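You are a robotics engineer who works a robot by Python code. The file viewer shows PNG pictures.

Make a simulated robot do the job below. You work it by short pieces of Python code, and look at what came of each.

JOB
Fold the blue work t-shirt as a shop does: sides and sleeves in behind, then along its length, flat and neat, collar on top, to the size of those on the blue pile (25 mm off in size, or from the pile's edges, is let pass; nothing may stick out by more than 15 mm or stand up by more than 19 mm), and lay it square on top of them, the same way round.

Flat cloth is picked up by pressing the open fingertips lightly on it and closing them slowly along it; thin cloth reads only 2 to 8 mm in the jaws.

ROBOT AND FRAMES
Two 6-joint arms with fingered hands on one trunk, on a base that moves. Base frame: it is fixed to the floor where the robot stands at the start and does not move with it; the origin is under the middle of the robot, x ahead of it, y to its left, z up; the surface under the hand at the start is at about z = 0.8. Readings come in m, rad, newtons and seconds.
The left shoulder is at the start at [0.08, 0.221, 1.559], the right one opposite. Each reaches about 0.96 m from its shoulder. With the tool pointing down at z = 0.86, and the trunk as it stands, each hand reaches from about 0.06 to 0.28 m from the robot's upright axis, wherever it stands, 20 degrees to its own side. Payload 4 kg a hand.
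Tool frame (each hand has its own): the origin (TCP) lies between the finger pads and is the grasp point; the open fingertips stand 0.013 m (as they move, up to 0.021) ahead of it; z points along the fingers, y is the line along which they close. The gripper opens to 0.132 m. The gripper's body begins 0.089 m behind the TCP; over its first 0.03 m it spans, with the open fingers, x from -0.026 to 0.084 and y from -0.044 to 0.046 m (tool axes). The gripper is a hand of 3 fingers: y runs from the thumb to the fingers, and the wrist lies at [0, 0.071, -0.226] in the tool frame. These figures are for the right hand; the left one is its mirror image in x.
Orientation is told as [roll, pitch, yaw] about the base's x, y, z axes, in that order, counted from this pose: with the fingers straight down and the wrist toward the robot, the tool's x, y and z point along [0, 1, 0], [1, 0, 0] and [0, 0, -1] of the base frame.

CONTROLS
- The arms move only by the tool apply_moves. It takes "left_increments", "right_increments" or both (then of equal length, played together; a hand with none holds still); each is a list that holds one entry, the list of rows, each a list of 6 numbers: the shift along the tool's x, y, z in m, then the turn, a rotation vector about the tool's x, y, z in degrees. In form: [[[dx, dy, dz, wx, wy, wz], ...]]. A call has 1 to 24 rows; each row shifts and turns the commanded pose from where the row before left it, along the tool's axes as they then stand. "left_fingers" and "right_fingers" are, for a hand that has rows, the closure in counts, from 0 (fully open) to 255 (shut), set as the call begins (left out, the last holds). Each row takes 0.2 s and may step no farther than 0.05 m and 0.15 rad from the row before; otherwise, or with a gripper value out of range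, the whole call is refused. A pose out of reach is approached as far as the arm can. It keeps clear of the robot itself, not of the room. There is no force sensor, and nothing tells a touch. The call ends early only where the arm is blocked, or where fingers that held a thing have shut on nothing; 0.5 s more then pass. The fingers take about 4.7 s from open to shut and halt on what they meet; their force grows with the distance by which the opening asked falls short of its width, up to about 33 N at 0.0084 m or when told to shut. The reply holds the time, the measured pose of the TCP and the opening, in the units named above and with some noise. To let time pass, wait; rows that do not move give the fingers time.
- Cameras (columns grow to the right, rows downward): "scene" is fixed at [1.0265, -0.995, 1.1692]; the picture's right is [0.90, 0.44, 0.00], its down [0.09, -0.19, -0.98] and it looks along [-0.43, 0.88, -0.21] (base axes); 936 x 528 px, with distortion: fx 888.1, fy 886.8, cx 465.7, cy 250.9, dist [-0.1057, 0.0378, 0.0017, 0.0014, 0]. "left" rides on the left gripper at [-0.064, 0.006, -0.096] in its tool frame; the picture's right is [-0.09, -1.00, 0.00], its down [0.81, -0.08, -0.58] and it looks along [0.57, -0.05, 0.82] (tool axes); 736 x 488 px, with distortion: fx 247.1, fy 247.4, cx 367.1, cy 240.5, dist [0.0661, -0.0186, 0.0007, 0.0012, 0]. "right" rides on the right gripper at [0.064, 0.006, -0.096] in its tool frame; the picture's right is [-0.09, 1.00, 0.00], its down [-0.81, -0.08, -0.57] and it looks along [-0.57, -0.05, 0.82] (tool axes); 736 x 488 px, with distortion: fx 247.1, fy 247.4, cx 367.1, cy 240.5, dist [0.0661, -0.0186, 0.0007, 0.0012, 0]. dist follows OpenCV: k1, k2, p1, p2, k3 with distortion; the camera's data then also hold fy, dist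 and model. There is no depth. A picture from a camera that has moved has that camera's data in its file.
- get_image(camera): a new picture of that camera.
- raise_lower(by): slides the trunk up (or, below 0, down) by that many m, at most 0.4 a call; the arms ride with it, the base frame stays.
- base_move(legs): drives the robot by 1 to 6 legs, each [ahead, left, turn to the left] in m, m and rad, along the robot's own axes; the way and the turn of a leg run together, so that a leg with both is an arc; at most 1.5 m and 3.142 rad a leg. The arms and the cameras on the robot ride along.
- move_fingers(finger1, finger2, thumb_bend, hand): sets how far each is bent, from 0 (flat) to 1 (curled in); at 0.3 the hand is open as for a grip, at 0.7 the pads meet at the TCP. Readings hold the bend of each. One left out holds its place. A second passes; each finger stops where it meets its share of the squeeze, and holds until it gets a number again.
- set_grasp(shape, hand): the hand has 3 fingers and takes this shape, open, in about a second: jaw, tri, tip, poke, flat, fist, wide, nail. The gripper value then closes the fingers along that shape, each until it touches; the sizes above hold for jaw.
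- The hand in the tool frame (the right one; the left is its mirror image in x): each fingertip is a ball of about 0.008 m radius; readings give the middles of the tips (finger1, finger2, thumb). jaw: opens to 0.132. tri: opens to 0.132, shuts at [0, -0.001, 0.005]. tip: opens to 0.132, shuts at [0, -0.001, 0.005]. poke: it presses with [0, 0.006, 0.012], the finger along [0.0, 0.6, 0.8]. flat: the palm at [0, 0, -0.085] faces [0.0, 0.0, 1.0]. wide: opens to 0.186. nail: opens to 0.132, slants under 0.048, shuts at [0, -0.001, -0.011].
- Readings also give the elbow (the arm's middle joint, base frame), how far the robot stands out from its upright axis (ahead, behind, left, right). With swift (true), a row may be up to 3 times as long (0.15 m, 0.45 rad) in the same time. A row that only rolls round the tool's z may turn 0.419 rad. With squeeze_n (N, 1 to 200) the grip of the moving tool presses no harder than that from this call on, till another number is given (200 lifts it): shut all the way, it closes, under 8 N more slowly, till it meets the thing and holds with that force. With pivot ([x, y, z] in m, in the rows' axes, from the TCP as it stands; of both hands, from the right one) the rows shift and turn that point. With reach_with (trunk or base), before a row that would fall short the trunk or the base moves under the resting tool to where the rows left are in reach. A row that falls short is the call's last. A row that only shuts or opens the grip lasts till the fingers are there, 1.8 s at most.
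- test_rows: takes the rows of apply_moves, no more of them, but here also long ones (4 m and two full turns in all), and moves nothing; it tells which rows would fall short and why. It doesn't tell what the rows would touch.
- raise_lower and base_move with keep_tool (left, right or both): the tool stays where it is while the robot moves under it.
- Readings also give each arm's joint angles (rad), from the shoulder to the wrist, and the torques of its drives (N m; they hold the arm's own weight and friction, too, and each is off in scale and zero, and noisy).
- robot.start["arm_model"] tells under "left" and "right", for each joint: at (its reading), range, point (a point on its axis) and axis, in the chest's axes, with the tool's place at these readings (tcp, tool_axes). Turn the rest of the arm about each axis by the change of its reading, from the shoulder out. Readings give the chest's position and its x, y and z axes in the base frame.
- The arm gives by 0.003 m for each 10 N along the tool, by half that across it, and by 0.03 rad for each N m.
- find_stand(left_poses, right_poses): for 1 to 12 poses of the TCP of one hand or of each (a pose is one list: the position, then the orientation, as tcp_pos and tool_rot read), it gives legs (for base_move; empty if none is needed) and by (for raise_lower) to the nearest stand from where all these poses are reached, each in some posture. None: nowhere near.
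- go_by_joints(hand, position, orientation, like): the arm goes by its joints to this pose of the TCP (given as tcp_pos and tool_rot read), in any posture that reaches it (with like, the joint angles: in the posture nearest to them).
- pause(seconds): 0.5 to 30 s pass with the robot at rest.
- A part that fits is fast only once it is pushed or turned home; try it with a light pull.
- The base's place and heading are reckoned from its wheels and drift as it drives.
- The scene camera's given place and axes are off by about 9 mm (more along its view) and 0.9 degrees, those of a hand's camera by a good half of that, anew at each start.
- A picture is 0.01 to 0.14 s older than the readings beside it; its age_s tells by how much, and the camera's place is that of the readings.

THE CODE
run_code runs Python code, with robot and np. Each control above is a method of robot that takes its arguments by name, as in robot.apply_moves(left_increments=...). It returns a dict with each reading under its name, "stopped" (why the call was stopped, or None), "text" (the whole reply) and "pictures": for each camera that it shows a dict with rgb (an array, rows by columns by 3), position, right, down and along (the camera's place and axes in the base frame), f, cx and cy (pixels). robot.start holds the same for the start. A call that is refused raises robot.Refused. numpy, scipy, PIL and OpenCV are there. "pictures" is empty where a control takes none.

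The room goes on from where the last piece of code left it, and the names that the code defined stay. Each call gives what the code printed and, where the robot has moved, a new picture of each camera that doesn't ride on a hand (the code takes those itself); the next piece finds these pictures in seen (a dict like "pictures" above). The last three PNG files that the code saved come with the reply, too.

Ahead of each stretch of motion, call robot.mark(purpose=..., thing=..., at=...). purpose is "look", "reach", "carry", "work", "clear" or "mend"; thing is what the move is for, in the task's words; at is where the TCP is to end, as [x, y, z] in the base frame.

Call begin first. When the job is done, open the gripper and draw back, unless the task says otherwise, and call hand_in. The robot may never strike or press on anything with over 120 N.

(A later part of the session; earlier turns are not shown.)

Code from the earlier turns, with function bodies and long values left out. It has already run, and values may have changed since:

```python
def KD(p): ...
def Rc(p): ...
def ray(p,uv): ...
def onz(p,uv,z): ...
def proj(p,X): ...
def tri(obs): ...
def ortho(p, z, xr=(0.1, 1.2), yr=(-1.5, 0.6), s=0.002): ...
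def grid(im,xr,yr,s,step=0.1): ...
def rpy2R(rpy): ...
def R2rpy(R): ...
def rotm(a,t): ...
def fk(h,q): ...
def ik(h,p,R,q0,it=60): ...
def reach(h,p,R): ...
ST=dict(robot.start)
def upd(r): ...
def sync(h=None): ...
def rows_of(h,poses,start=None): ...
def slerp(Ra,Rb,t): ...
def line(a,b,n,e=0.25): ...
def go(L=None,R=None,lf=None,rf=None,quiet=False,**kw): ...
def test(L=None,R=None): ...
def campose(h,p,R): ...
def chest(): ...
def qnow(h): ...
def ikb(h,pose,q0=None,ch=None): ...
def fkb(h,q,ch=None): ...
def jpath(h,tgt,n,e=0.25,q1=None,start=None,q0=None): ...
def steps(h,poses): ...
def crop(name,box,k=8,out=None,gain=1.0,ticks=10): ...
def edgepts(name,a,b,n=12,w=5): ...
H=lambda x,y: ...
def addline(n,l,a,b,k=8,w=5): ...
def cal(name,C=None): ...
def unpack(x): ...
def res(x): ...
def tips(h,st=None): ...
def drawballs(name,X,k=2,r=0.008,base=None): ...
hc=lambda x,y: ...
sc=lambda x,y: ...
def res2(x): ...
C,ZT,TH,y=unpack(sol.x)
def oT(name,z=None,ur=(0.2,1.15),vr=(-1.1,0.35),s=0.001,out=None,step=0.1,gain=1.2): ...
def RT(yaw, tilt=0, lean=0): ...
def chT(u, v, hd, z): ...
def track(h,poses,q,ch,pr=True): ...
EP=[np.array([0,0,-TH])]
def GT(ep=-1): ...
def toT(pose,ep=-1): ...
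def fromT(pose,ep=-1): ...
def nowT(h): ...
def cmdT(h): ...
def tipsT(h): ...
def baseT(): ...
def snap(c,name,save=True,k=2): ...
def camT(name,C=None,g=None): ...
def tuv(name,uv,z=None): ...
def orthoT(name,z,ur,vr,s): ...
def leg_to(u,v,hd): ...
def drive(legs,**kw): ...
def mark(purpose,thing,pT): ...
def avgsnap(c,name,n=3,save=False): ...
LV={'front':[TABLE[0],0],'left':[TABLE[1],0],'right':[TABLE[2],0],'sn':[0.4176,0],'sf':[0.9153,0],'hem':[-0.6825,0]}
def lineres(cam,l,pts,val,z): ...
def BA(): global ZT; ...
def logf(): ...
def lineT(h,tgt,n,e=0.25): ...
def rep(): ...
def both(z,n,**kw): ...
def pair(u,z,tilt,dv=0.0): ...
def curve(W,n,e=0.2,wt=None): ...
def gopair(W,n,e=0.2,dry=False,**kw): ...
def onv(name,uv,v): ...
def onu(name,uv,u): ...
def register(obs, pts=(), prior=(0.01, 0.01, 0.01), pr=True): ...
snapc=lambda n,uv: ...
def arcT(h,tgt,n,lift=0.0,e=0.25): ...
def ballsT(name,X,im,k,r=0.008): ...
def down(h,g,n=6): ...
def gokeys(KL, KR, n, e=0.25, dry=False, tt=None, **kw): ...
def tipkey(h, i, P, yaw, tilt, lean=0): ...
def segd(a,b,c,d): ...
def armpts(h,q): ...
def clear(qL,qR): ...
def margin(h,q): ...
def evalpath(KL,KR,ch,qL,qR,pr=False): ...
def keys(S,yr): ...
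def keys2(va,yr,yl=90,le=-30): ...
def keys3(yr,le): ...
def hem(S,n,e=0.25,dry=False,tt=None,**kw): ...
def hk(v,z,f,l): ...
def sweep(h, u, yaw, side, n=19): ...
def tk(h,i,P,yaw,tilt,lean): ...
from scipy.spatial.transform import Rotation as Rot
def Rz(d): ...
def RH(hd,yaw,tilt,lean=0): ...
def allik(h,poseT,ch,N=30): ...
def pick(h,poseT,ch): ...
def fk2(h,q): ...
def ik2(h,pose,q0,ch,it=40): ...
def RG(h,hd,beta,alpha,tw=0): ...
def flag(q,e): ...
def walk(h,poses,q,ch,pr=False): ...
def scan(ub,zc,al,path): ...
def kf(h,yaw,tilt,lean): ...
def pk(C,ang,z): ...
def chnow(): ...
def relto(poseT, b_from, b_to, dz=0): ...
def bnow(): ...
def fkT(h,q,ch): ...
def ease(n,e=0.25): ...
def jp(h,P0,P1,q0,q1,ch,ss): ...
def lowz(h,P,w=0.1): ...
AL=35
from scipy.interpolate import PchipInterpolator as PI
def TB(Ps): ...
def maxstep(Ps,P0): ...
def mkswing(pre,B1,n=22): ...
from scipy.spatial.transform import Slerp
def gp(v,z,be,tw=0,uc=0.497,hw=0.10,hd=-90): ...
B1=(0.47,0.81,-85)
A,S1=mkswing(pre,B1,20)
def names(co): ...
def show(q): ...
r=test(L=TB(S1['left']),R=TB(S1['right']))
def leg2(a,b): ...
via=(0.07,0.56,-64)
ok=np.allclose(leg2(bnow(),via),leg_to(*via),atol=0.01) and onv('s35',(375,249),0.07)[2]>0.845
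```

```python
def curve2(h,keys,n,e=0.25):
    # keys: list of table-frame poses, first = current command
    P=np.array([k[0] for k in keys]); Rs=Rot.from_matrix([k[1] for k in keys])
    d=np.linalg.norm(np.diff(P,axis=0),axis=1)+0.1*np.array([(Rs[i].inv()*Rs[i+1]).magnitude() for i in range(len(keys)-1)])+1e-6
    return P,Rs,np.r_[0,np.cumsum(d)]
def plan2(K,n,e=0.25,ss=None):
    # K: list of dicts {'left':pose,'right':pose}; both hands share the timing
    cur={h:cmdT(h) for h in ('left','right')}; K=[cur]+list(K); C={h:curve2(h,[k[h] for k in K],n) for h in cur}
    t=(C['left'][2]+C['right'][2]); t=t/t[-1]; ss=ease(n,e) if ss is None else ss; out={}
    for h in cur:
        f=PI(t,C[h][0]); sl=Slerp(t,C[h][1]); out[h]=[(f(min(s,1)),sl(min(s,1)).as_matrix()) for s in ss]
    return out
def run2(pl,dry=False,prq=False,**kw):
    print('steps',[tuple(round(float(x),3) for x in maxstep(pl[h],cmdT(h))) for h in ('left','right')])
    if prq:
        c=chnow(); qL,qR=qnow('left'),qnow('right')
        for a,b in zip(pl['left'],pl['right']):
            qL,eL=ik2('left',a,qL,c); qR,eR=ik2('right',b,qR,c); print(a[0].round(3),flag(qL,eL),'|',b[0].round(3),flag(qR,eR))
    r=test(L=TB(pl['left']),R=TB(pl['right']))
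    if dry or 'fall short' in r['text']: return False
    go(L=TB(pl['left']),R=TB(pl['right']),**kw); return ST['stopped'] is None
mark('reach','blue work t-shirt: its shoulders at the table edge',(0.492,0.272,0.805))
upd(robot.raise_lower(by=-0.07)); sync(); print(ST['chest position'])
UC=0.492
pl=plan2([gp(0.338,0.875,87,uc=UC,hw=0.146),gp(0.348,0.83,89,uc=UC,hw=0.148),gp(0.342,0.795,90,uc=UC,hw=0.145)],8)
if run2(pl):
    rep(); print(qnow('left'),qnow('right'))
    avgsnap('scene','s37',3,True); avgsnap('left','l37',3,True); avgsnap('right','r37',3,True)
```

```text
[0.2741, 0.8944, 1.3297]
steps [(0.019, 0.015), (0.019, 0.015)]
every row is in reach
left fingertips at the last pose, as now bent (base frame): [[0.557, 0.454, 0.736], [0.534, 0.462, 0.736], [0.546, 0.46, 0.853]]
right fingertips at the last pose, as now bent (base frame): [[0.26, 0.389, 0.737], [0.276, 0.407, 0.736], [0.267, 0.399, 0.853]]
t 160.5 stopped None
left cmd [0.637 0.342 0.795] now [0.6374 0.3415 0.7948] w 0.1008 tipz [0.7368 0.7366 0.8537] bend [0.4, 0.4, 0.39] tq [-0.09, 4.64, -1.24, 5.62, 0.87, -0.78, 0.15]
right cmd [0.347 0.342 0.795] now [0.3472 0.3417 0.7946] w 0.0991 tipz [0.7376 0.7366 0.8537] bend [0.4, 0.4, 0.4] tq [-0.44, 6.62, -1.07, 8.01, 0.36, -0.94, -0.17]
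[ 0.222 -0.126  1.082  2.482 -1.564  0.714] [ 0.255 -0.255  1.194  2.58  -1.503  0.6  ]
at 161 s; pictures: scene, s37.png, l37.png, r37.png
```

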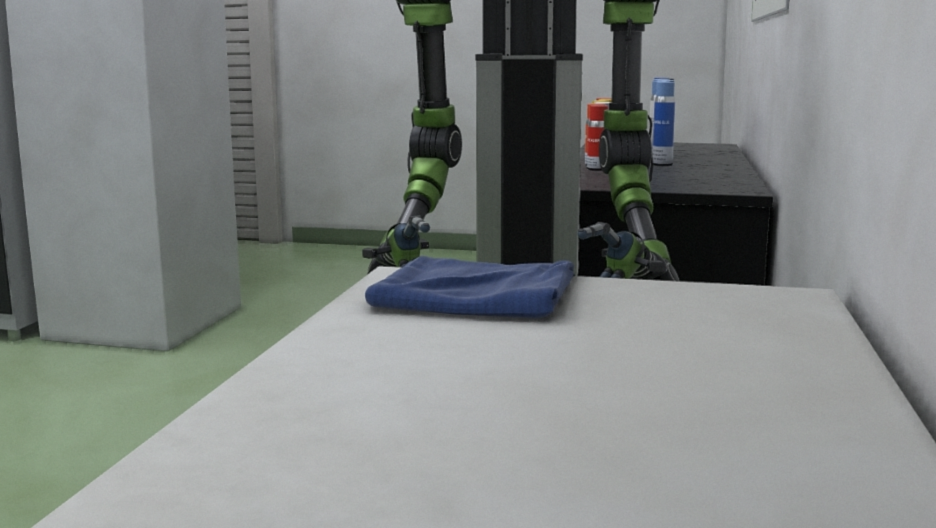

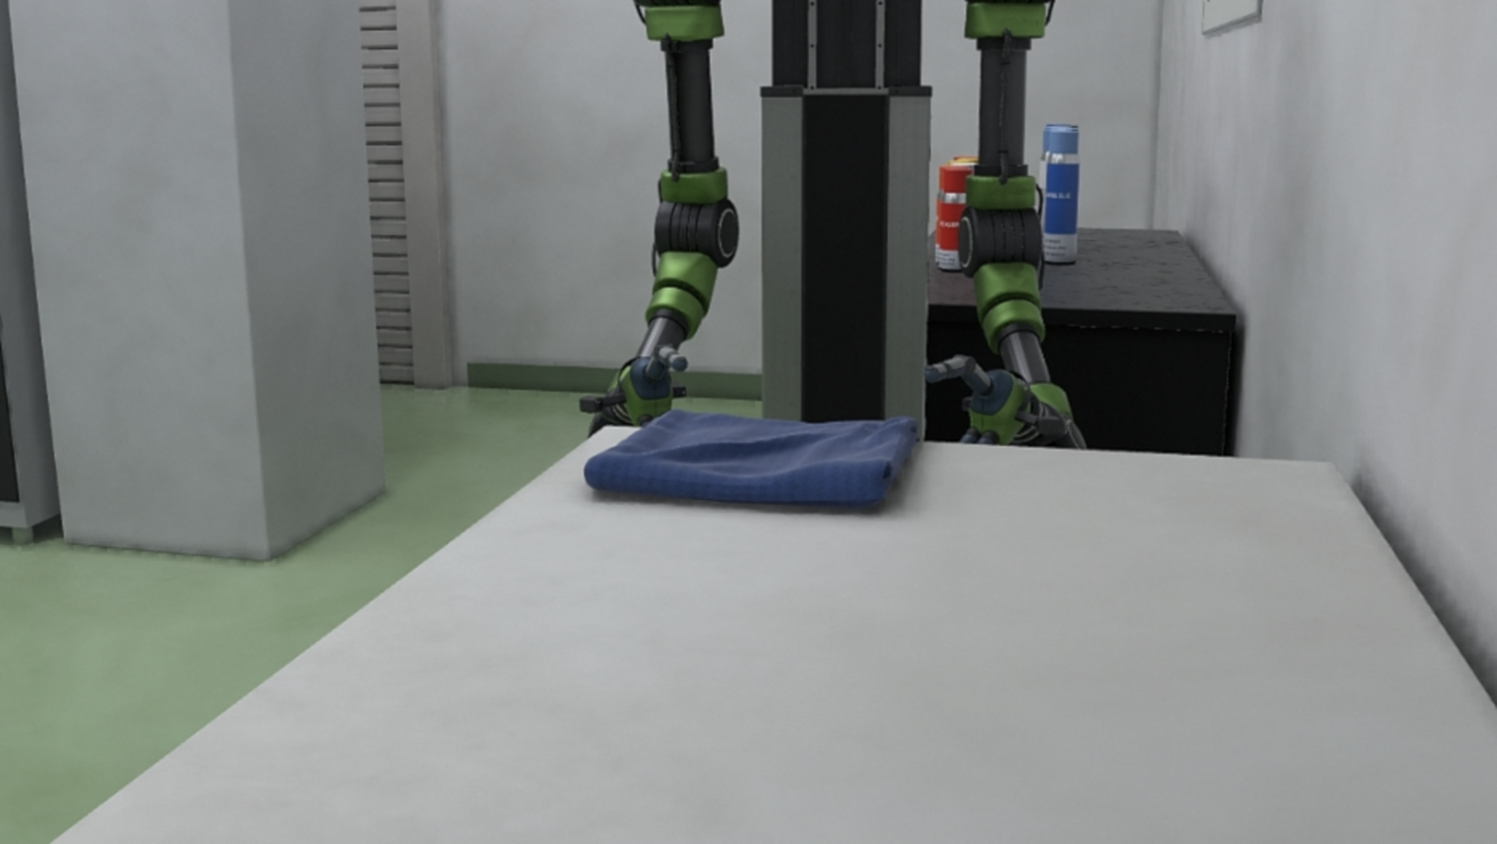

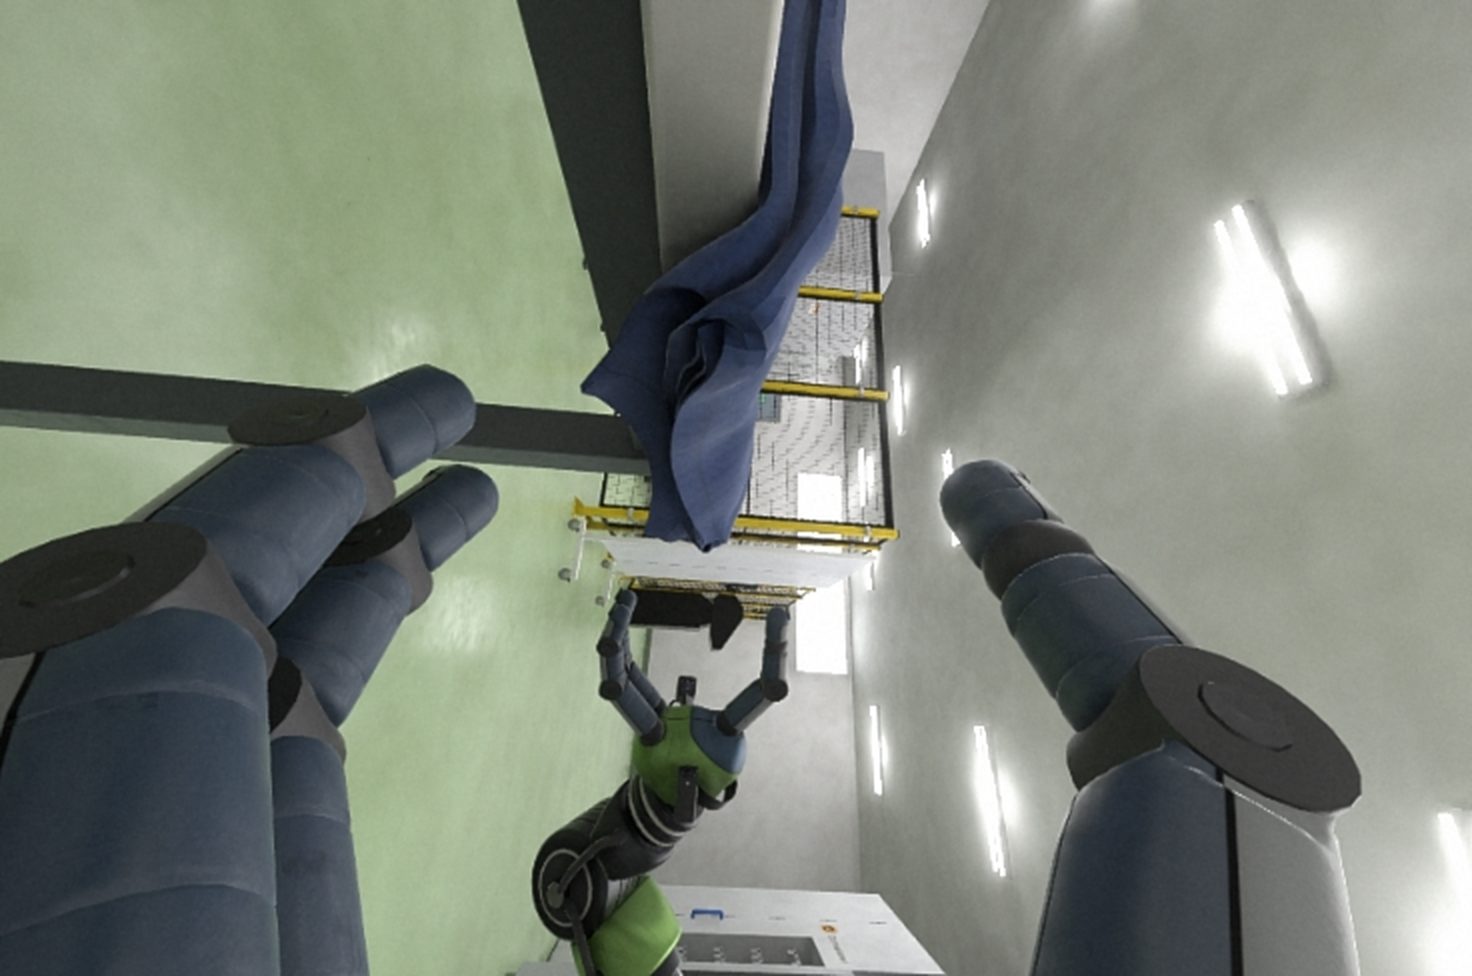

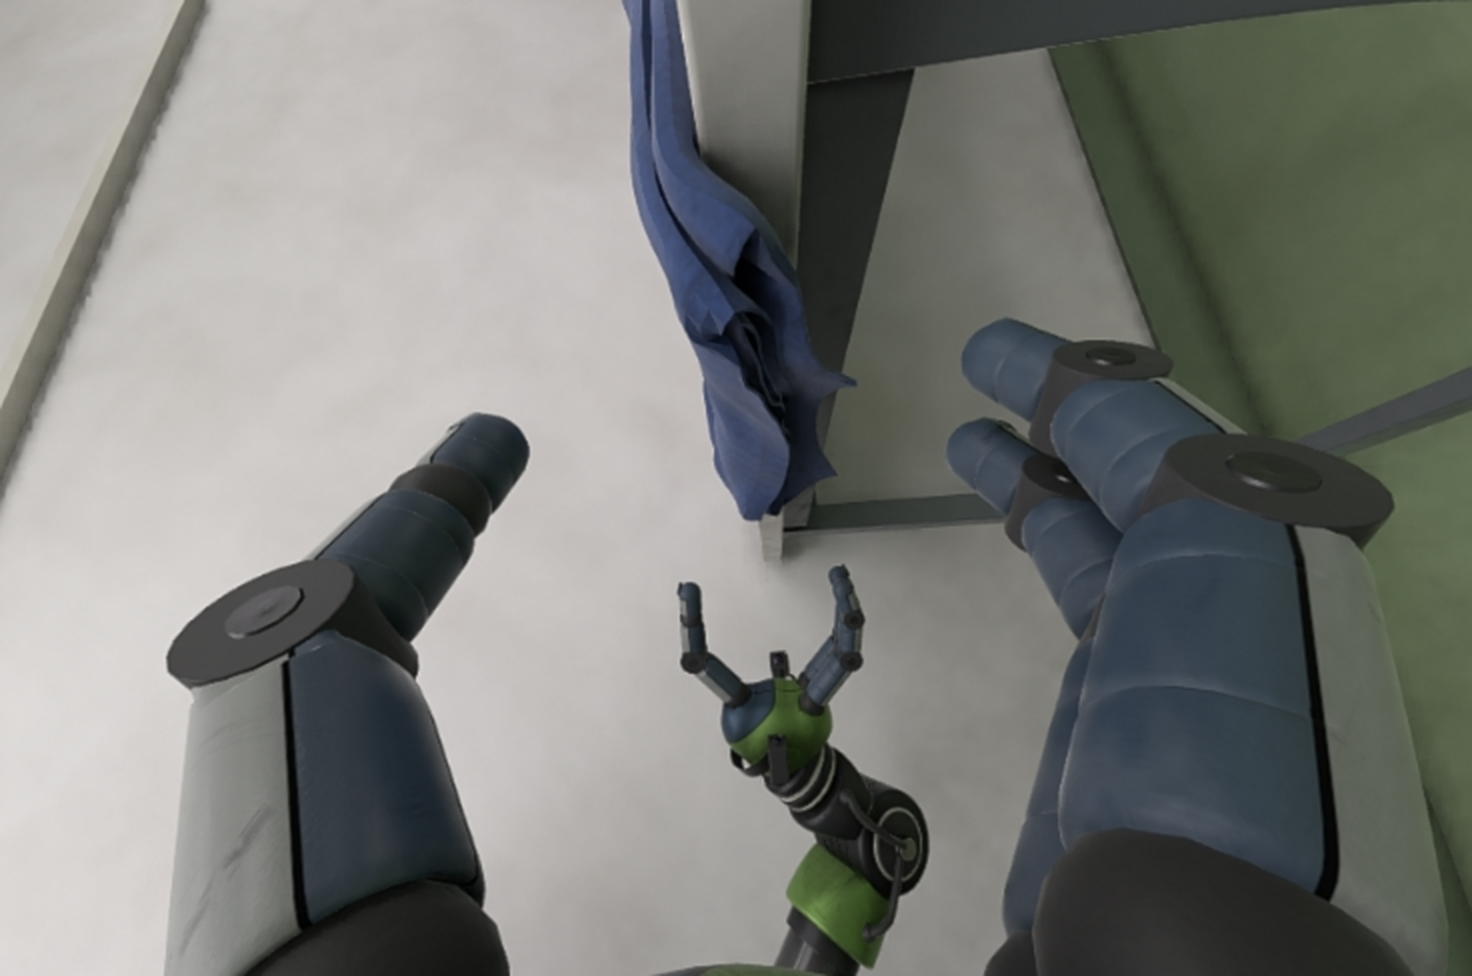

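```python
print('left collar tip',tri([(camT('l37'),H(583,387)),(camT('r37'),H(836,475))]))
print('right collar tip',tri([(camT('r37'),H(856,383)),(camT('l37'),H(645,537))]))
print('right collar tip b',tri([(camT('r37'),H(856,383)),(camT('r36'),(717,178))]))
print('left collar tip b',tri([(camT('l37'),H(583,387)),(camT('l36'),(20,178))]))
print('r shoulder',onu('r37',H(755,232),0.352),'l shoulder',onu('l37',H(645,292),0.633))
print('r hem',onu('r37',H(728,315),0.368),'l hem',onu('l37',H(757,335),0.622))
for vv in (0.246,0.25,0.254):
    print(vv,'L top',onv('l37',H(783,3),vv),'bot',onv('l37',H(641,3),vv),'| R top',onv('r37',H(677,3),vv),'bot',onv('r37',H(810,3),vv))
print('far corner',tri([(camT('r37'),H(762,559)),(camT('r36'),H(874,561))]))
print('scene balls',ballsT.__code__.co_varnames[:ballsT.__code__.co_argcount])
crop('l37',(270,60,450,290),5,out='c1.png',gain=1.7)
crop('r37',(290,50,470,290),5,out='c2.png',gain=1.7)
```

```text
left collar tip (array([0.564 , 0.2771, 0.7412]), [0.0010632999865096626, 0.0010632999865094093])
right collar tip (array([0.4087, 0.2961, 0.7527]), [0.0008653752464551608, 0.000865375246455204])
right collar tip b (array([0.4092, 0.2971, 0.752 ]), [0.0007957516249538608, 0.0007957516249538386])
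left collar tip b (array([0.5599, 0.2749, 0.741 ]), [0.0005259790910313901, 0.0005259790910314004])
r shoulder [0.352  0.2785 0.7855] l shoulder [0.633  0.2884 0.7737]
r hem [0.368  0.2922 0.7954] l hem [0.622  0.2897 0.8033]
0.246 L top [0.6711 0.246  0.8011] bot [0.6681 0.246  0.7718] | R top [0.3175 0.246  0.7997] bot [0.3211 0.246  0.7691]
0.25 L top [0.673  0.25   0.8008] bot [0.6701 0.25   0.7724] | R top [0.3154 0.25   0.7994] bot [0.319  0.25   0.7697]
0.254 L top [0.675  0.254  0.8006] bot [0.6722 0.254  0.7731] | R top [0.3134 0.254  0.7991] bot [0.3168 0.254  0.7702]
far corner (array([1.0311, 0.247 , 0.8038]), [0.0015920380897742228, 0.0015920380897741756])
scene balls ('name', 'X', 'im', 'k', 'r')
at 161 s; pictures: c1.png, c2.png
```

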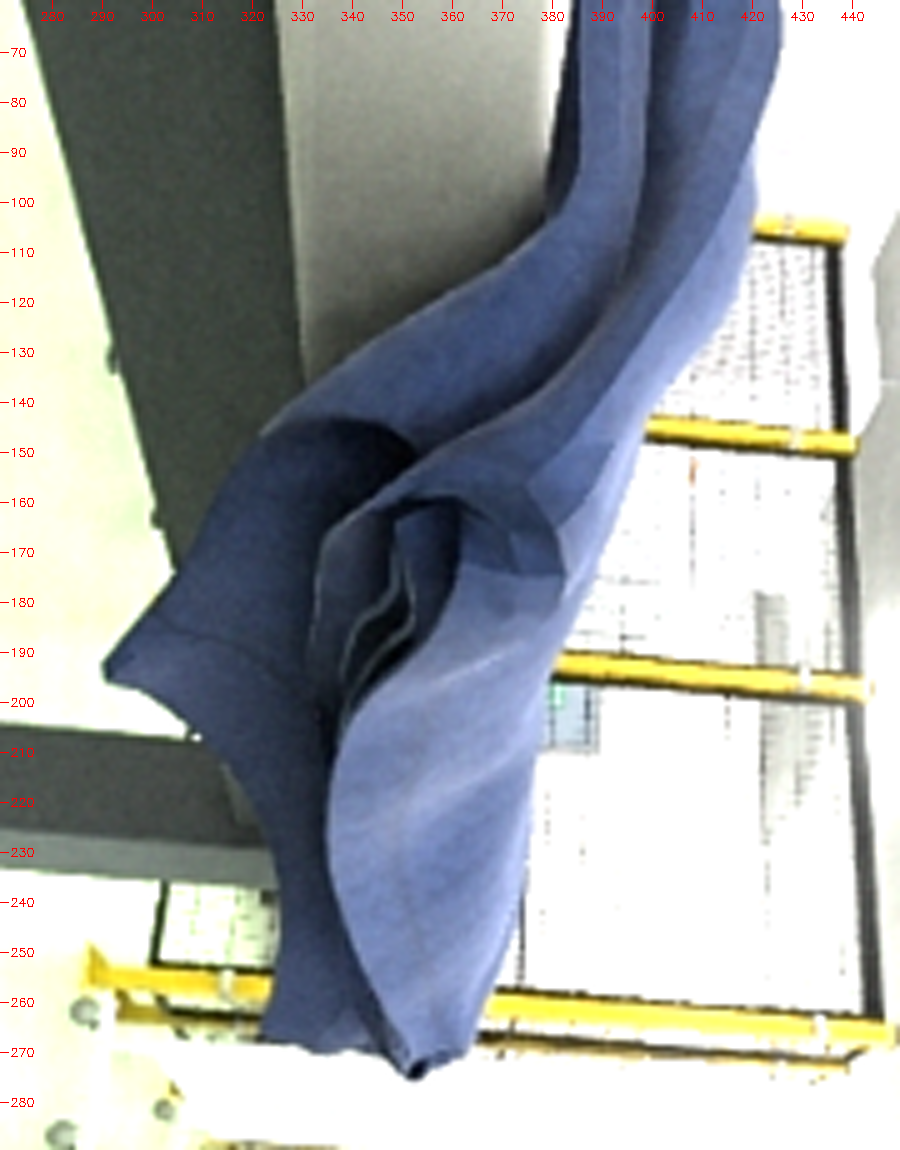

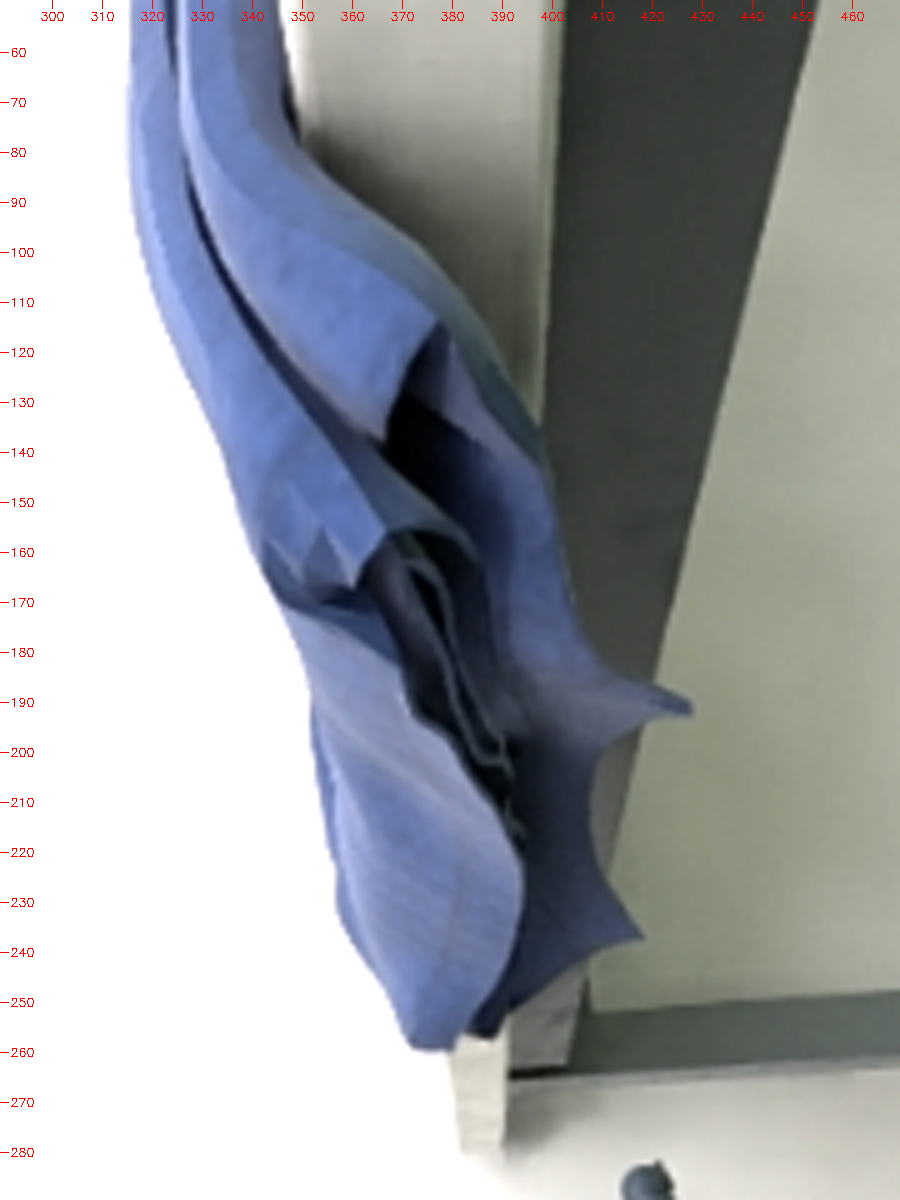

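```python
print('leg',onu('l37',H(640,473),0.33),onu('l37',H(640,473),0.375),onu('l37',H(630,456),0.375),onu('l37',H(620,416),0.375))
print('far leg',onu('r37',H(810,531),0.96),onu('r37',H(810,531),1.0))
print('apron',onv('r37',H(913,70),0.22),onv('r37',H(860,290),0.22),onv('l37',H(518,3),0.22),onv('l37',H(600,300),0.22))
for h in ('left','right'):
    p,R=nowT(h); print(h,(np.array(tipsT(h))-p)@R)
def scoop(h,uo,vo,zo,be,w=0.1):
    # pose that puts the outer fingertip's middle at (uo,vo,zo)
    R=RG(h,-90,be,AL); s=1 if h=='right' else -1
    return (np.array([uo,vo,zo])-R@np.array([s*0.012,w/2+0.008,0.005]),R)
UC=0.487
uoL,uoR=UC+0.117,UC-0.108
def sc(duL,vL,zL,duR,vR,zR,be): return {'left':scoop('left',uoL+duL,vL,zL,be),'right':scoop('right',uoR-duR,vR,zR,be)}
K1=[sc(0.022,0.29,0.727,0.022,0.293,0.730,96),sc(0.008,0.258,0.728,0.008,0.264,0.733,100),sc(0.002,0.245,0.738,0.002,0.255,0.744,101),sc(0,0.248,0.753,0,0.257,0.756,100),sc(0,0.2565,0.766,0,0.2615,0.768,98),sc(0,0.258,0.786,0,0.263,0.786,93)]
pl=plan2(K1,16,0.15)
for a,b in zip(pl['left'],pl['right']):
    print((a[0]+a[1]@np.array([-0.012,0.058,0.005])).round(4),(a[0]+a[1]@np.array([0.012,0.058,0.005])).round(4),(a[0]+a[1]@np.array([0,-0.059,0.004])).round(3),(b[0]+b[1]@np.array([0.012,0.058,0.005])).round(4))
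run2(pl,dry=True,prq=True)
```

```text
leg [0.33   0.2202 0.7332] [0.375  0.2376 0.7398] [0.375  0.224  0.7305] [0.375  0.19   0.7185]
far leg [0.96   0.2225 0.7289] [1.     0.2132 0.7256]
apron [0.3559 0.22   0.7327] [0.4527 0.22   0.7334] [0.6514 0.22   0.7365] [0.5454 0.22   0.7374]
left [[-0.0125  0.058   0.0053]
 [ 0.012   0.0582  0.0056]
 [ 0.0004 -0.0589  0.0035]]
right [[ 0.0116  0.0569  0.0054]
 [-0.0117  0.058   0.0041]
 [-0.     -0.0591  0.0041]]
[0.6426 0.3279 0.7357] [0.6229 0.3417 0.7356] [0.633 0.337 0.853] [0.3413 0.3281 0.736 ]
[0.6395 0.3208 0.733 ] [0.6198 0.3346 0.7326] [0.63  0.332 0.85 ] [0.3442 0.3215 0.7339]
[0.6352 0.3111 0.7299] [0.6156 0.3249 0.7292] [0.626 0.325 0.846] [0.3482 0.3125 0.7317]
[0.6309 0.3013 0.7278] [0.6113 0.315  0.7267] [0.622 0.318 0.844] [0.3523 0.3034 0.7303]
[0.6266 0.2913 0.727 ] [0.6069 0.305  0.7256] [0.617 0.311 0.843] [0.3564 0.2942 0.73  ]
[0.6221 0.2812 0.7272] [0.6025 0.2949 0.7255] [0.613 0.303 0.842] [0.3608 0.2848 0.7305]
[0.6176 0.2709 0.7275] [0.5979 0.2845 0.7255] [0.608 0.296 0.842] [0.3654 0.2751 0.7313]
[0.6132 0.2607 0.7279] [0.5935 0.2743 0.7256] [0.604 0.288 0.842] [0.3698 0.2662 0.7326]
[0.6087 0.25   0.7314] [0.589  0.2636 0.7289] [0.599 0.279 0.845] [0.3743 0.2584 0.7371]
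[0.6054 0.2453 0.7404] [0.5858 0.2588 0.7378] [0.596 0.275 0.854] [0.3776 0.2552 0.7461]
[0.604  0.2477 0.7521] [0.5844 0.2613 0.7497] [0.595 0.276 0.866] [0.379  0.2568 0.7553]
[0.604  0.2539 0.7612] [0.5843 0.2675 0.7591] [0.595 0.279 0.876] [0.379  0.26   0.7635]
[0.604  0.2573 0.7695] [0.5843 0.271  0.7678] [0.595 0.28  0.885] [0.379  0.2623 0.7712]
[0.604  0.2587 0.7776] [0.5843 0.2724 0.7763] [0.595 0.277 0.893] [0.379  0.2634 0.7785]
[0.604  0.2585 0.7835] [0.5843 0.2723 0.7826] [0.595 0.274 0.9  ] [0.379  0.2633 0.7837]
[0.604 0.258 0.786] [0.5843 0.2717 0.7853] [0.595 0.272 0.902] [0.379 0.263 0.786]
steps [(0.012, 0.035), (0.01, 0.035)]
[0.636 0.339 0.794]  0.20 -0.10  1.04  2.49 -1.57  0.69   | [0.348 0.34  0.794]  0.26 -0.23  1.16  2.58 -1.52  0.59  
[0.632 0.333 0.791]  0.18 -0.07  0.98  2.51 -1.60  0.65   | [0.351 0.334 0.792]  0.24 -0.21  1.11  2.59 -1.55  0.56  
[0.628 0.325 0.787]  0.15 -0.03  0.90  2.53 -1.64  0.60   | [0.355 0.326 0.789]  0.22 -0.17  1.05  2.61 -1.58  0.52  
[0.624 0.317 0.785]  0.13  0.02  0.81  2.54 -1.68  0.55   | [0.359 0.319 0.787]  0.20 -0.13  0.99  2.62 -1.61  0.48  
[0.62  0.308 0.784]  0.11  0.08  0.72  2.56 -1.73  0.51   | [0.363 0.311 0.787]  0.17 -0.09  0.93  2.64 -1.65  0.45  
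[0.615 0.299 0.783]  0.08  0.13  0.63  2.57 -1.77  0.46   | [0.368 0.303 0.787]  0.15 -0.05  0.87  2.65 -1.68  0.42  
[0.611 0.29  0.783]  0.06  0.20  0.50  2.58 -1.83  0.41   | [0.372 0.294 0.787]  0.13 -0.01  0.80  2.66 -1.71  0.38  
[0.606 0.281 0.783]  0.04  0.34  0.24  2.56 -1.95  0.32   | [0.377 0.287 0.788]  0.11  0.04  0.74  2.67 -1.74  0.35  
[0.602 0.271 0.786]  0.02  0.44  0.06  2.56 -2.03  0.26 ! | [0.381 0.28  0.792]  0.10  0.06  0.72  2.68 -1.75  0.33  
[0.598 0.267 0.795]  0.01  0.41  0.15  2.58 -1.98  0.28 ! | [0.385 0.277 0.801]  0.09  0.04  0.78  2.69 -1.71  0.34  
[0.597 0.269 0.807]  0.01  0.72  0.03  2.38 -2.36 -0.07 ! | [0.386 0.278 0.81 ]  0.08 -0.01  0.89  2.70 -1.65  0.37  
[0.597 0.274 0.817]  0.01  0.91  0.03  2.12 -2.53 -0.40 ! | [0.386 0.28  0.819]  0.08 -0.05  0.99  2.70 -1.58  0.41  
[0.597 0.275 0.826]  0.01  0.98  0.03  1.91 -2.59 -0.65 ! | [0.386 0.28  0.827]  0.08 -0.10  1.08  2.70 -1.50  0.44  
[0.597 0.275 0.834]  0.01  1.05  0.03  1.77 -2.61 -0.82 ! | [0.386 0.28  0.835]  0.08 -0.13  1.17  2.69 -1.42  0.48  
[0.597 0.273 0.841]  0.01  1.09  0.03  1.67 -2.61 -0.93 ! | [0.386 0.278 0.841]  0.08 -0.15  1.23  2.69 -1.37  0.51  
[0.597 0.272 0.843]  0.01  1.11  0.03  1.64 -2.61 -0.97 ! | [0.386 0.277 0.843]  0.08 -0.16  1.25  2.69 -1.35  0.52  
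left hand would fall short: row 9 (row 9: joint 5 at its end (1 is at the shoulder); short by 0.005 m and 0.0 rad; another posture of the arm reaches the last pose; with reach_with the robot looks for a place from which the rows are in reach)
left fingertips at the last pose, as now bent (base frame): [[0.534, 0.374, 0.785], [0.511, 0.383, 0.784], [0.522, 0.386, 0.901]]
right fingertips at the last pose, as now bent (base frame): [[0.312, 0.331, 0.786], [0.329, 0.349, 0.785], [0.318, 0.347, 0.902]]
at 161 s; pictures: scene
```

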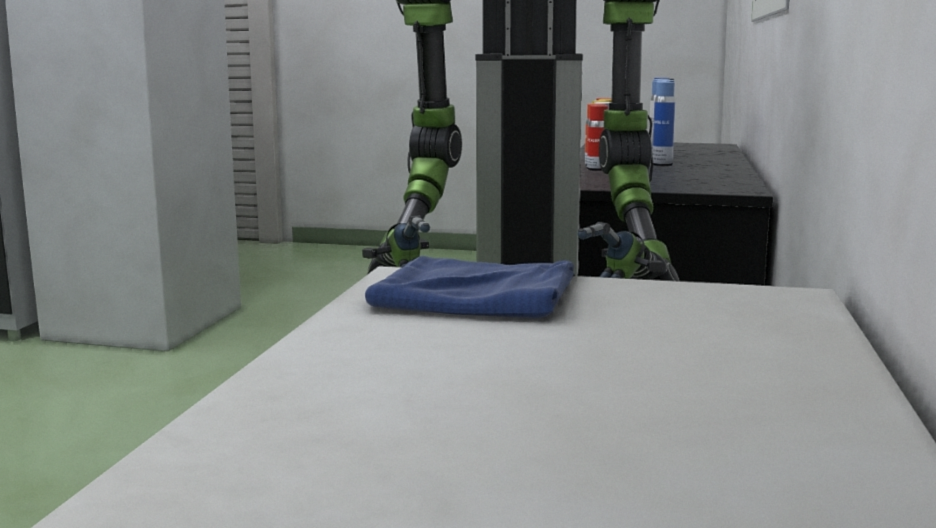

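```python
K1=[sc(0.022,0.29,0.735,0.022,0.293,0.735,92),sc(0.008,0.258,0.735,0.008,0.264,0.737,94),sc(0.002,0.245,0.742,0.002,0.255,0.746,95),sc(0,0.248,0.754,0,0.257,0.757,96),sc(0,0.2565,0.766,0,0.2615,0.768,96),sc(0,0.258,0.786,0,0.263,0.786,92)]
pl=plan2(K1,16,0.15)
mark('reach','blue work t-shirt: fingers under its shoulders',pl['left'][-1][0])
if run2(pl,prq=True):
    rep()
    avgsnap('scene','s38',3,True); avgsnap('left','l38',3,True); avgsnap('right','r38',3,True)
```

```text
steps [(0.012, 0.027), (0.01, 0.027)]
[0.636 0.339 0.795]  0.20 -0.11  1.06  2.49 -1.56  0.69   | [0.348 0.339 0.795]  0.26 -0.24  1.17  2.57 -1.51  0.60  
[0.632 0.332 0.794]  0.18 -0.09  1.03  2.51 -1.56  0.67   | [0.351 0.333 0.794]  0.24 -0.22  1.15  2.59 -1.51  0.58  
[0.628 0.323 0.794]  0.15 -0.06  0.99  2.52 -1.57  0.65   | [0.355 0.324 0.793]  0.22 -0.19  1.12  2.60 -1.52  0.56  
[0.624 0.314 0.793]  0.13 -0.03  0.95  2.54 -1.57  0.62   | [0.359 0.316 0.793]  0.20 -0.17  1.09  2.62 -1.52  0.54  
[0.62  0.304 0.793]  0.11 -0.00  0.91  2.55 -1.58  0.60   | [0.363 0.307 0.793]  0.17 -0.14  1.06  2.63 -1.52  0.52  
[0.615 0.295 0.792]  0.09  0.03  0.86  2.57 -1.59  0.57   | [0.367 0.299 0.793]  0.15 -0.11  1.02  2.65 -1.53  0.49  
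[0.611 0.286 0.792]  0.07  0.07  0.81  2.58 -1.61  0.55   | [0.372 0.29  0.793]  0.14 -0.08  0.99  2.66 -1.54  0.47  
[0.607 0.277 0.792]  0.05  0.11  0.75  2.59 -1.63  0.52   | [0.376 0.282 0.794]  0.12 -0.06  0.95  2.67 -1.54  0.45  
[0.603 0.268 0.793]  0.03  0.14  0.69  2.61 -1.64  0.49   | [0.38  0.275 0.796]  0.10 -0.04  0.93  2.68 -1.55  0.44  
[0.599 0.261 0.799]  0.02  0.16  0.69  2.62 -1.64  0.48   | [0.384 0.271 0.803]  0.09 -0.04  0.95  2.69 -1.54  0.43  
[0.597 0.264 0.808]  0.01  0.12  0.76  2.62 -1.62  0.49   | [0.386 0.273 0.811]  0.08 -0.05  0.99  2.70 -1.52  0.43  
[0.597 0.271 0.818]  0.01  0.07  0.87  2.62 -1.57  0.52   | [0.386 0.277 0.82 ]  0.08 -0.08  1.06  2.70 -1.50  0.44  
[0.597 0.273 0.827]  0.01  0.03  0.96  2.62 -1.52  0.55   | [0.386 0.278 0.828]  0.08 -0.11  1.13  2.69 -1.45  0.47  
[0.597 0.273 0.835]  0.01 -0.00  1.05  2.61 -1.45  0.59   | [0.386 0.278 0.836]  0.08 -0.14  1.20  2.69 -1.38  0.50  
[0.597 0.272 0.841]  0.01 -0.03  1.11  2.60 -1.40  0.62   | [0.386 0.277 0.841]  0.08 -0.16  1.25  2.69 -1.34  0.52  
[0.597 0.271 0.844]  0.01 -0.03  1.13  2.60 -1.38  0.63   | [0.386 0.276 0.844]  0.08 -0.17  1.27  2.68 -1.32  0.53  
every row is in reach
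left fingertips at the last pose, as now bent (base frame): [[0.534, 0.374, 0.785], [0.511, 0.382, 0.785], [0.522, 0.384, 0.902]]
right fingertips at the last pose, as now bent (base frame): [[0.312, 0.331, 0.786], [0.329, 0.348, 0.785], [0.319, 0.345, 0.902]]
t 164.3 stopped None
left cmd [0.597  0.271  0.8436] now [0.5972 0.2706 0.8423] w 0.1007 tipz [0.7858 0.784  0.9012] bend [0.4, 0.4, 0.39] tq [0.69, 6.03, -0.86, 5.82, 1.08, -0.98, 0.02]
right cmd [0.386  0.276  0.8436] now [0.3862 0.2758 0.8426] w 0.0991 tipz [0.7862 0.7845 0.9018] bend [0.4, 0.4, 0.4] tq [-0.51, 9.32, -0.83, 10.1, 0.32, -0.81, -0.1]
at 164 s; pictures: scene, s38.png, l38.png, r38.png
```

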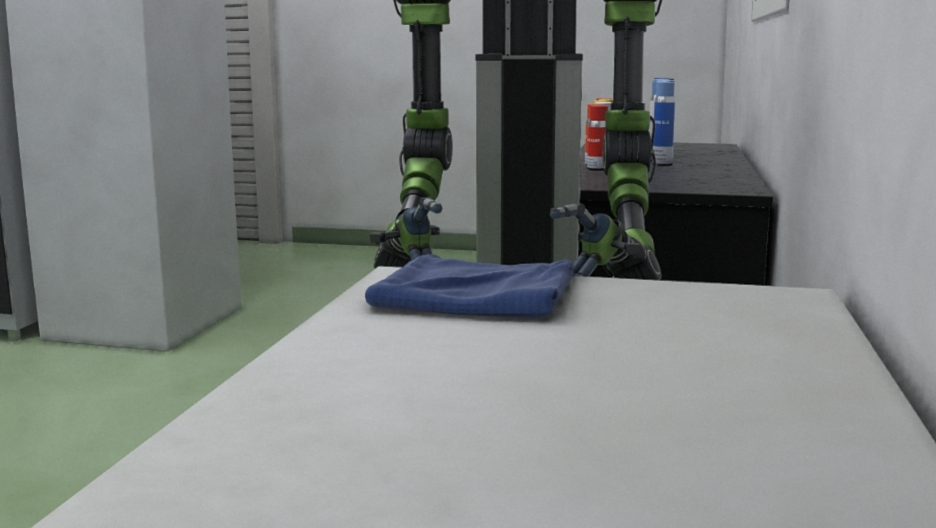

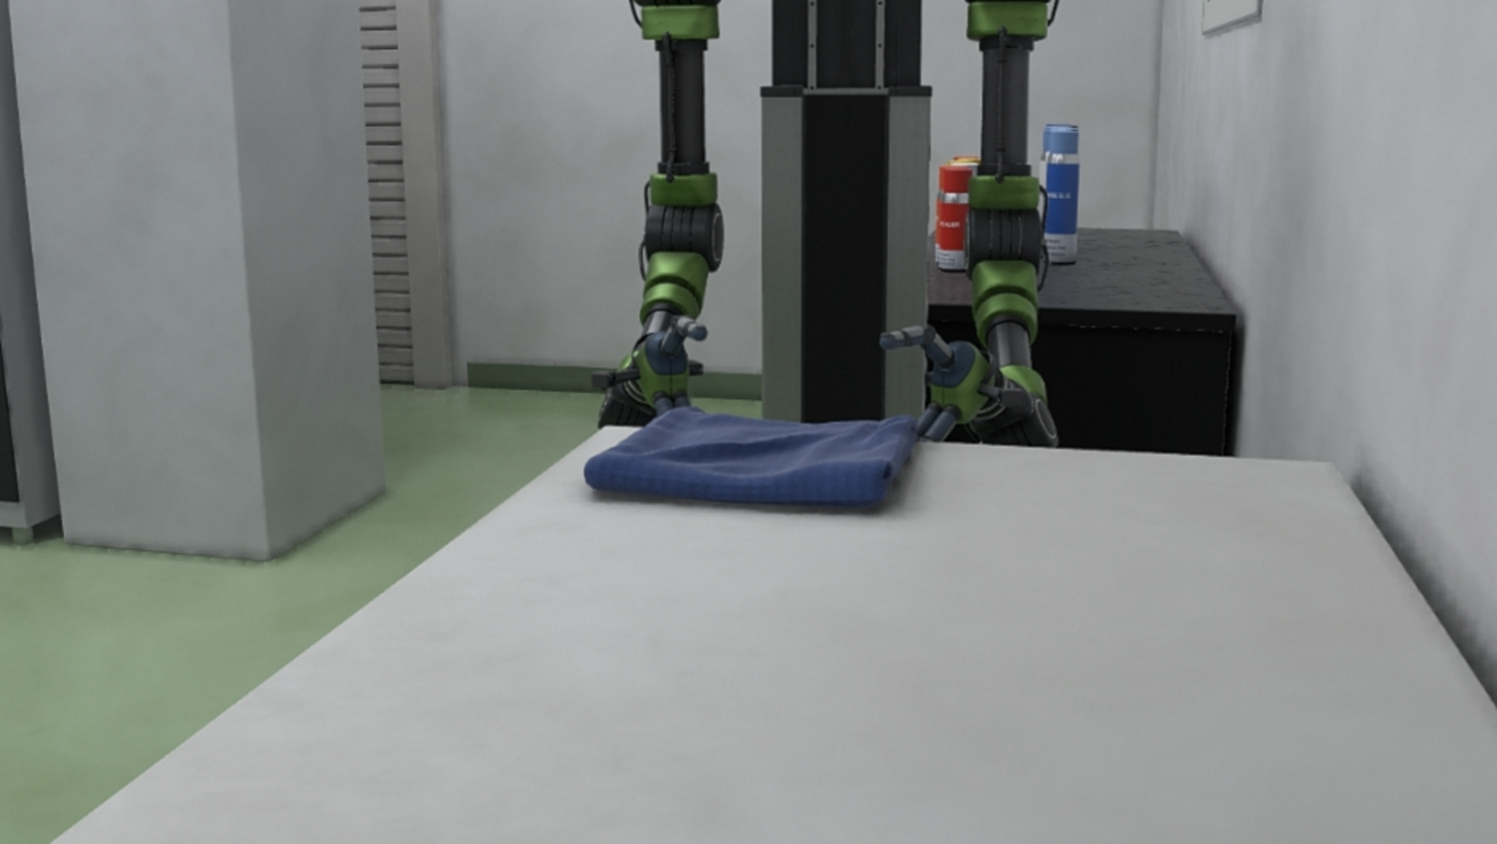

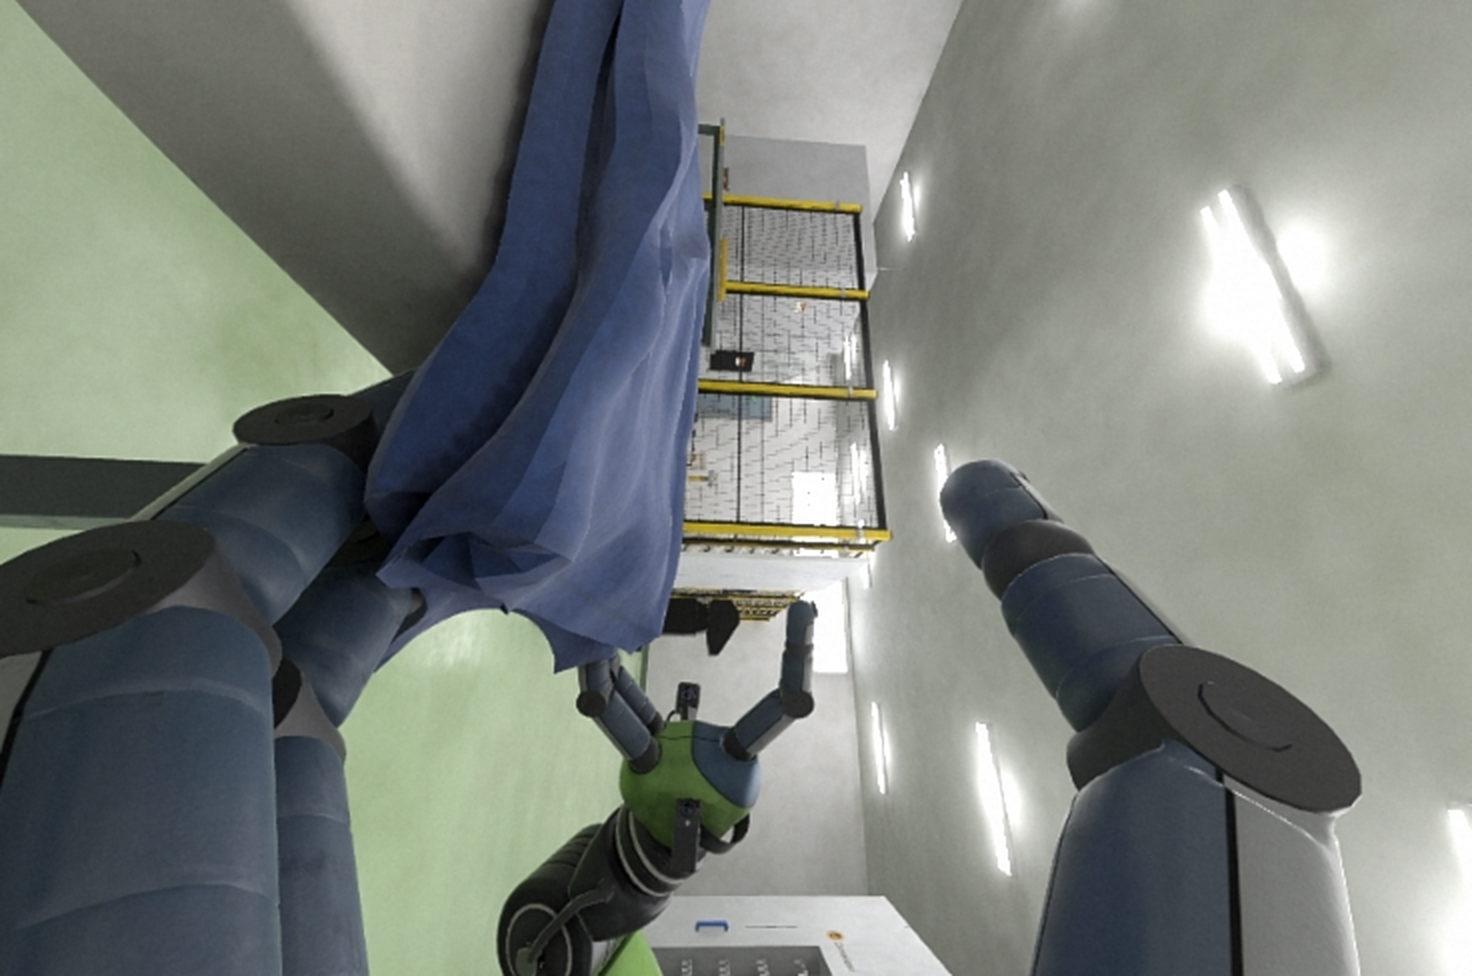

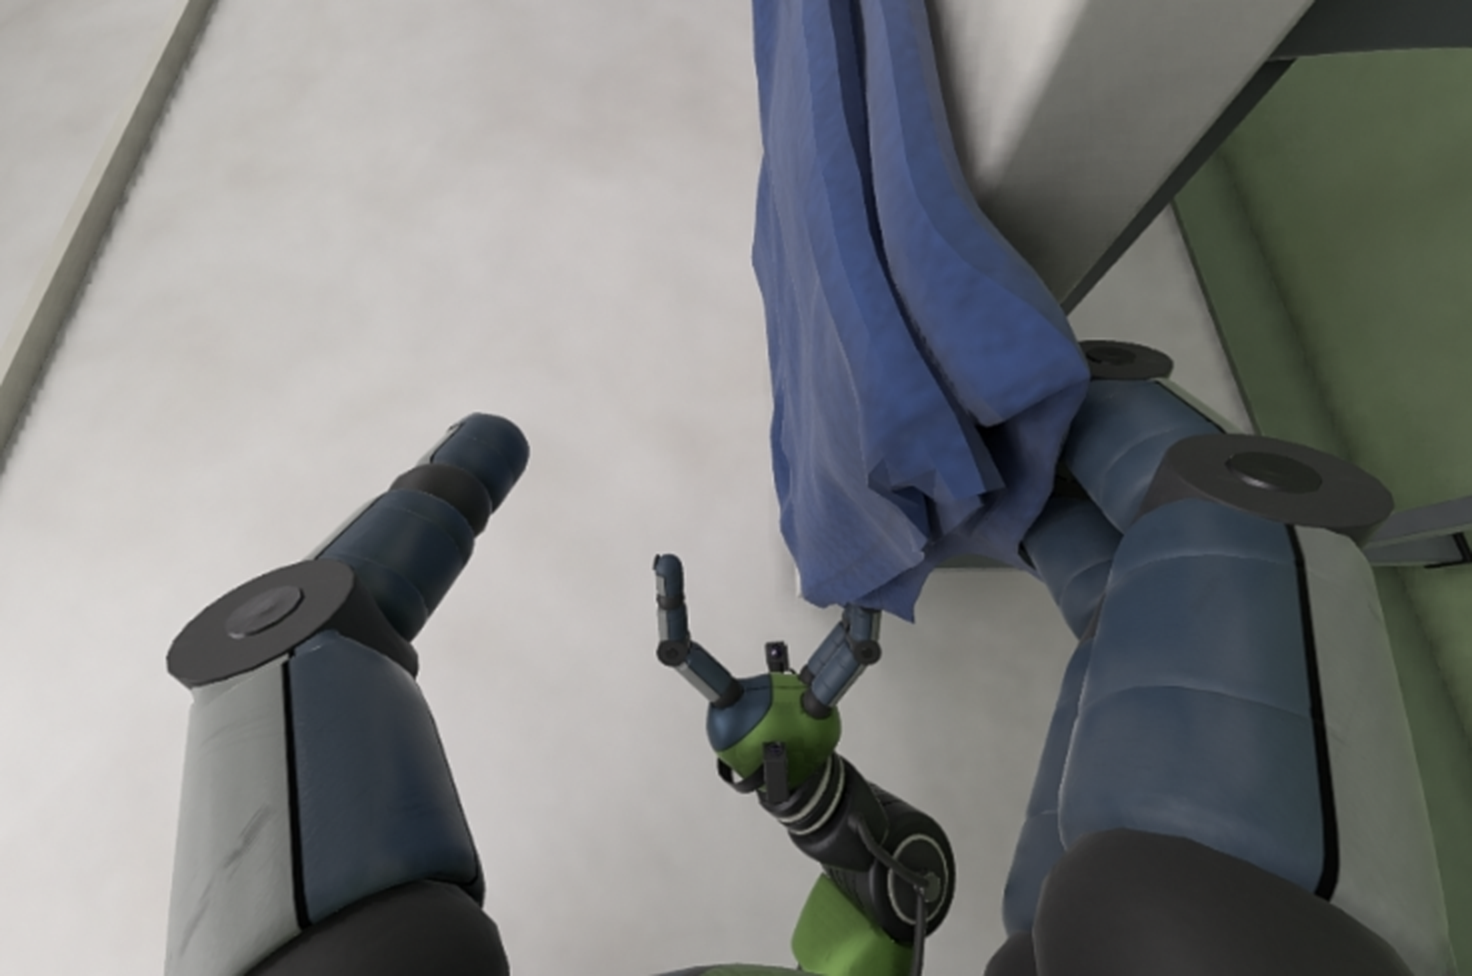

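```python
G0={'left':(np.array([0.597,0.2705,0.8085]),RG('left',-90,90,AL)),'right':(np.array([0.386,0.2755,0.8085]),RG('right',-90,90,AL))}
ss=np.r_[np.linspace(0,1,17)[1:],1,1,1]
pl=plan2([G0],19,ss=ss)
mark('reach','blue work t-shirt: grip its shoulders',G0['left'][0])
if run2(pl,lf=255,rf=255,squeeze_n=12): pass
print(ST['stopped']); rep()
avgsnap('scene','s39',3,True); avgsnap('left','l39',3,True); avgsnap('right','r39',3,True)
```

```text
steps [(0.002, 0.002), (0.002, 0.002)]
every row is in reach
left fingertips at the last pose, as now bent (base frame): [[0.533, 0.375, 0.75], [0.511, 0.384, 0.749], [0.523, 0.381, 0.866]]
right fingertips at the last pose, as now bent (base frame): [[0.312, 0.332, 0.751], [0.328, 0.35, 0.75], [0.319, 0.342, 0.867]]
t 168.7 stopped None
None
left cmd [0.597  0.2705 0.8085] now [0.5974 0.27   0.8076] w 0.0 tipz [0.7987 0.7987 0.8194] bend [0.69, 0.69, 0.7] tq [-0.27, 8.45, -0.74, 6.0, 1.01, -0.93, -0.06]
right cmd [0.386  0.2755 0.8085] now [0.3857 0.2753 0.8079] w 0.0 tipz [0.8019 0.8006 0.8225] bend [0.7, 0.7, 0.69] tq [-0.09, 10.97, -0.56, 8.8, 0.43, -1.03, -0.06]
at 169 s; pictures: scene, s39.png, l39.png, r39.png
```

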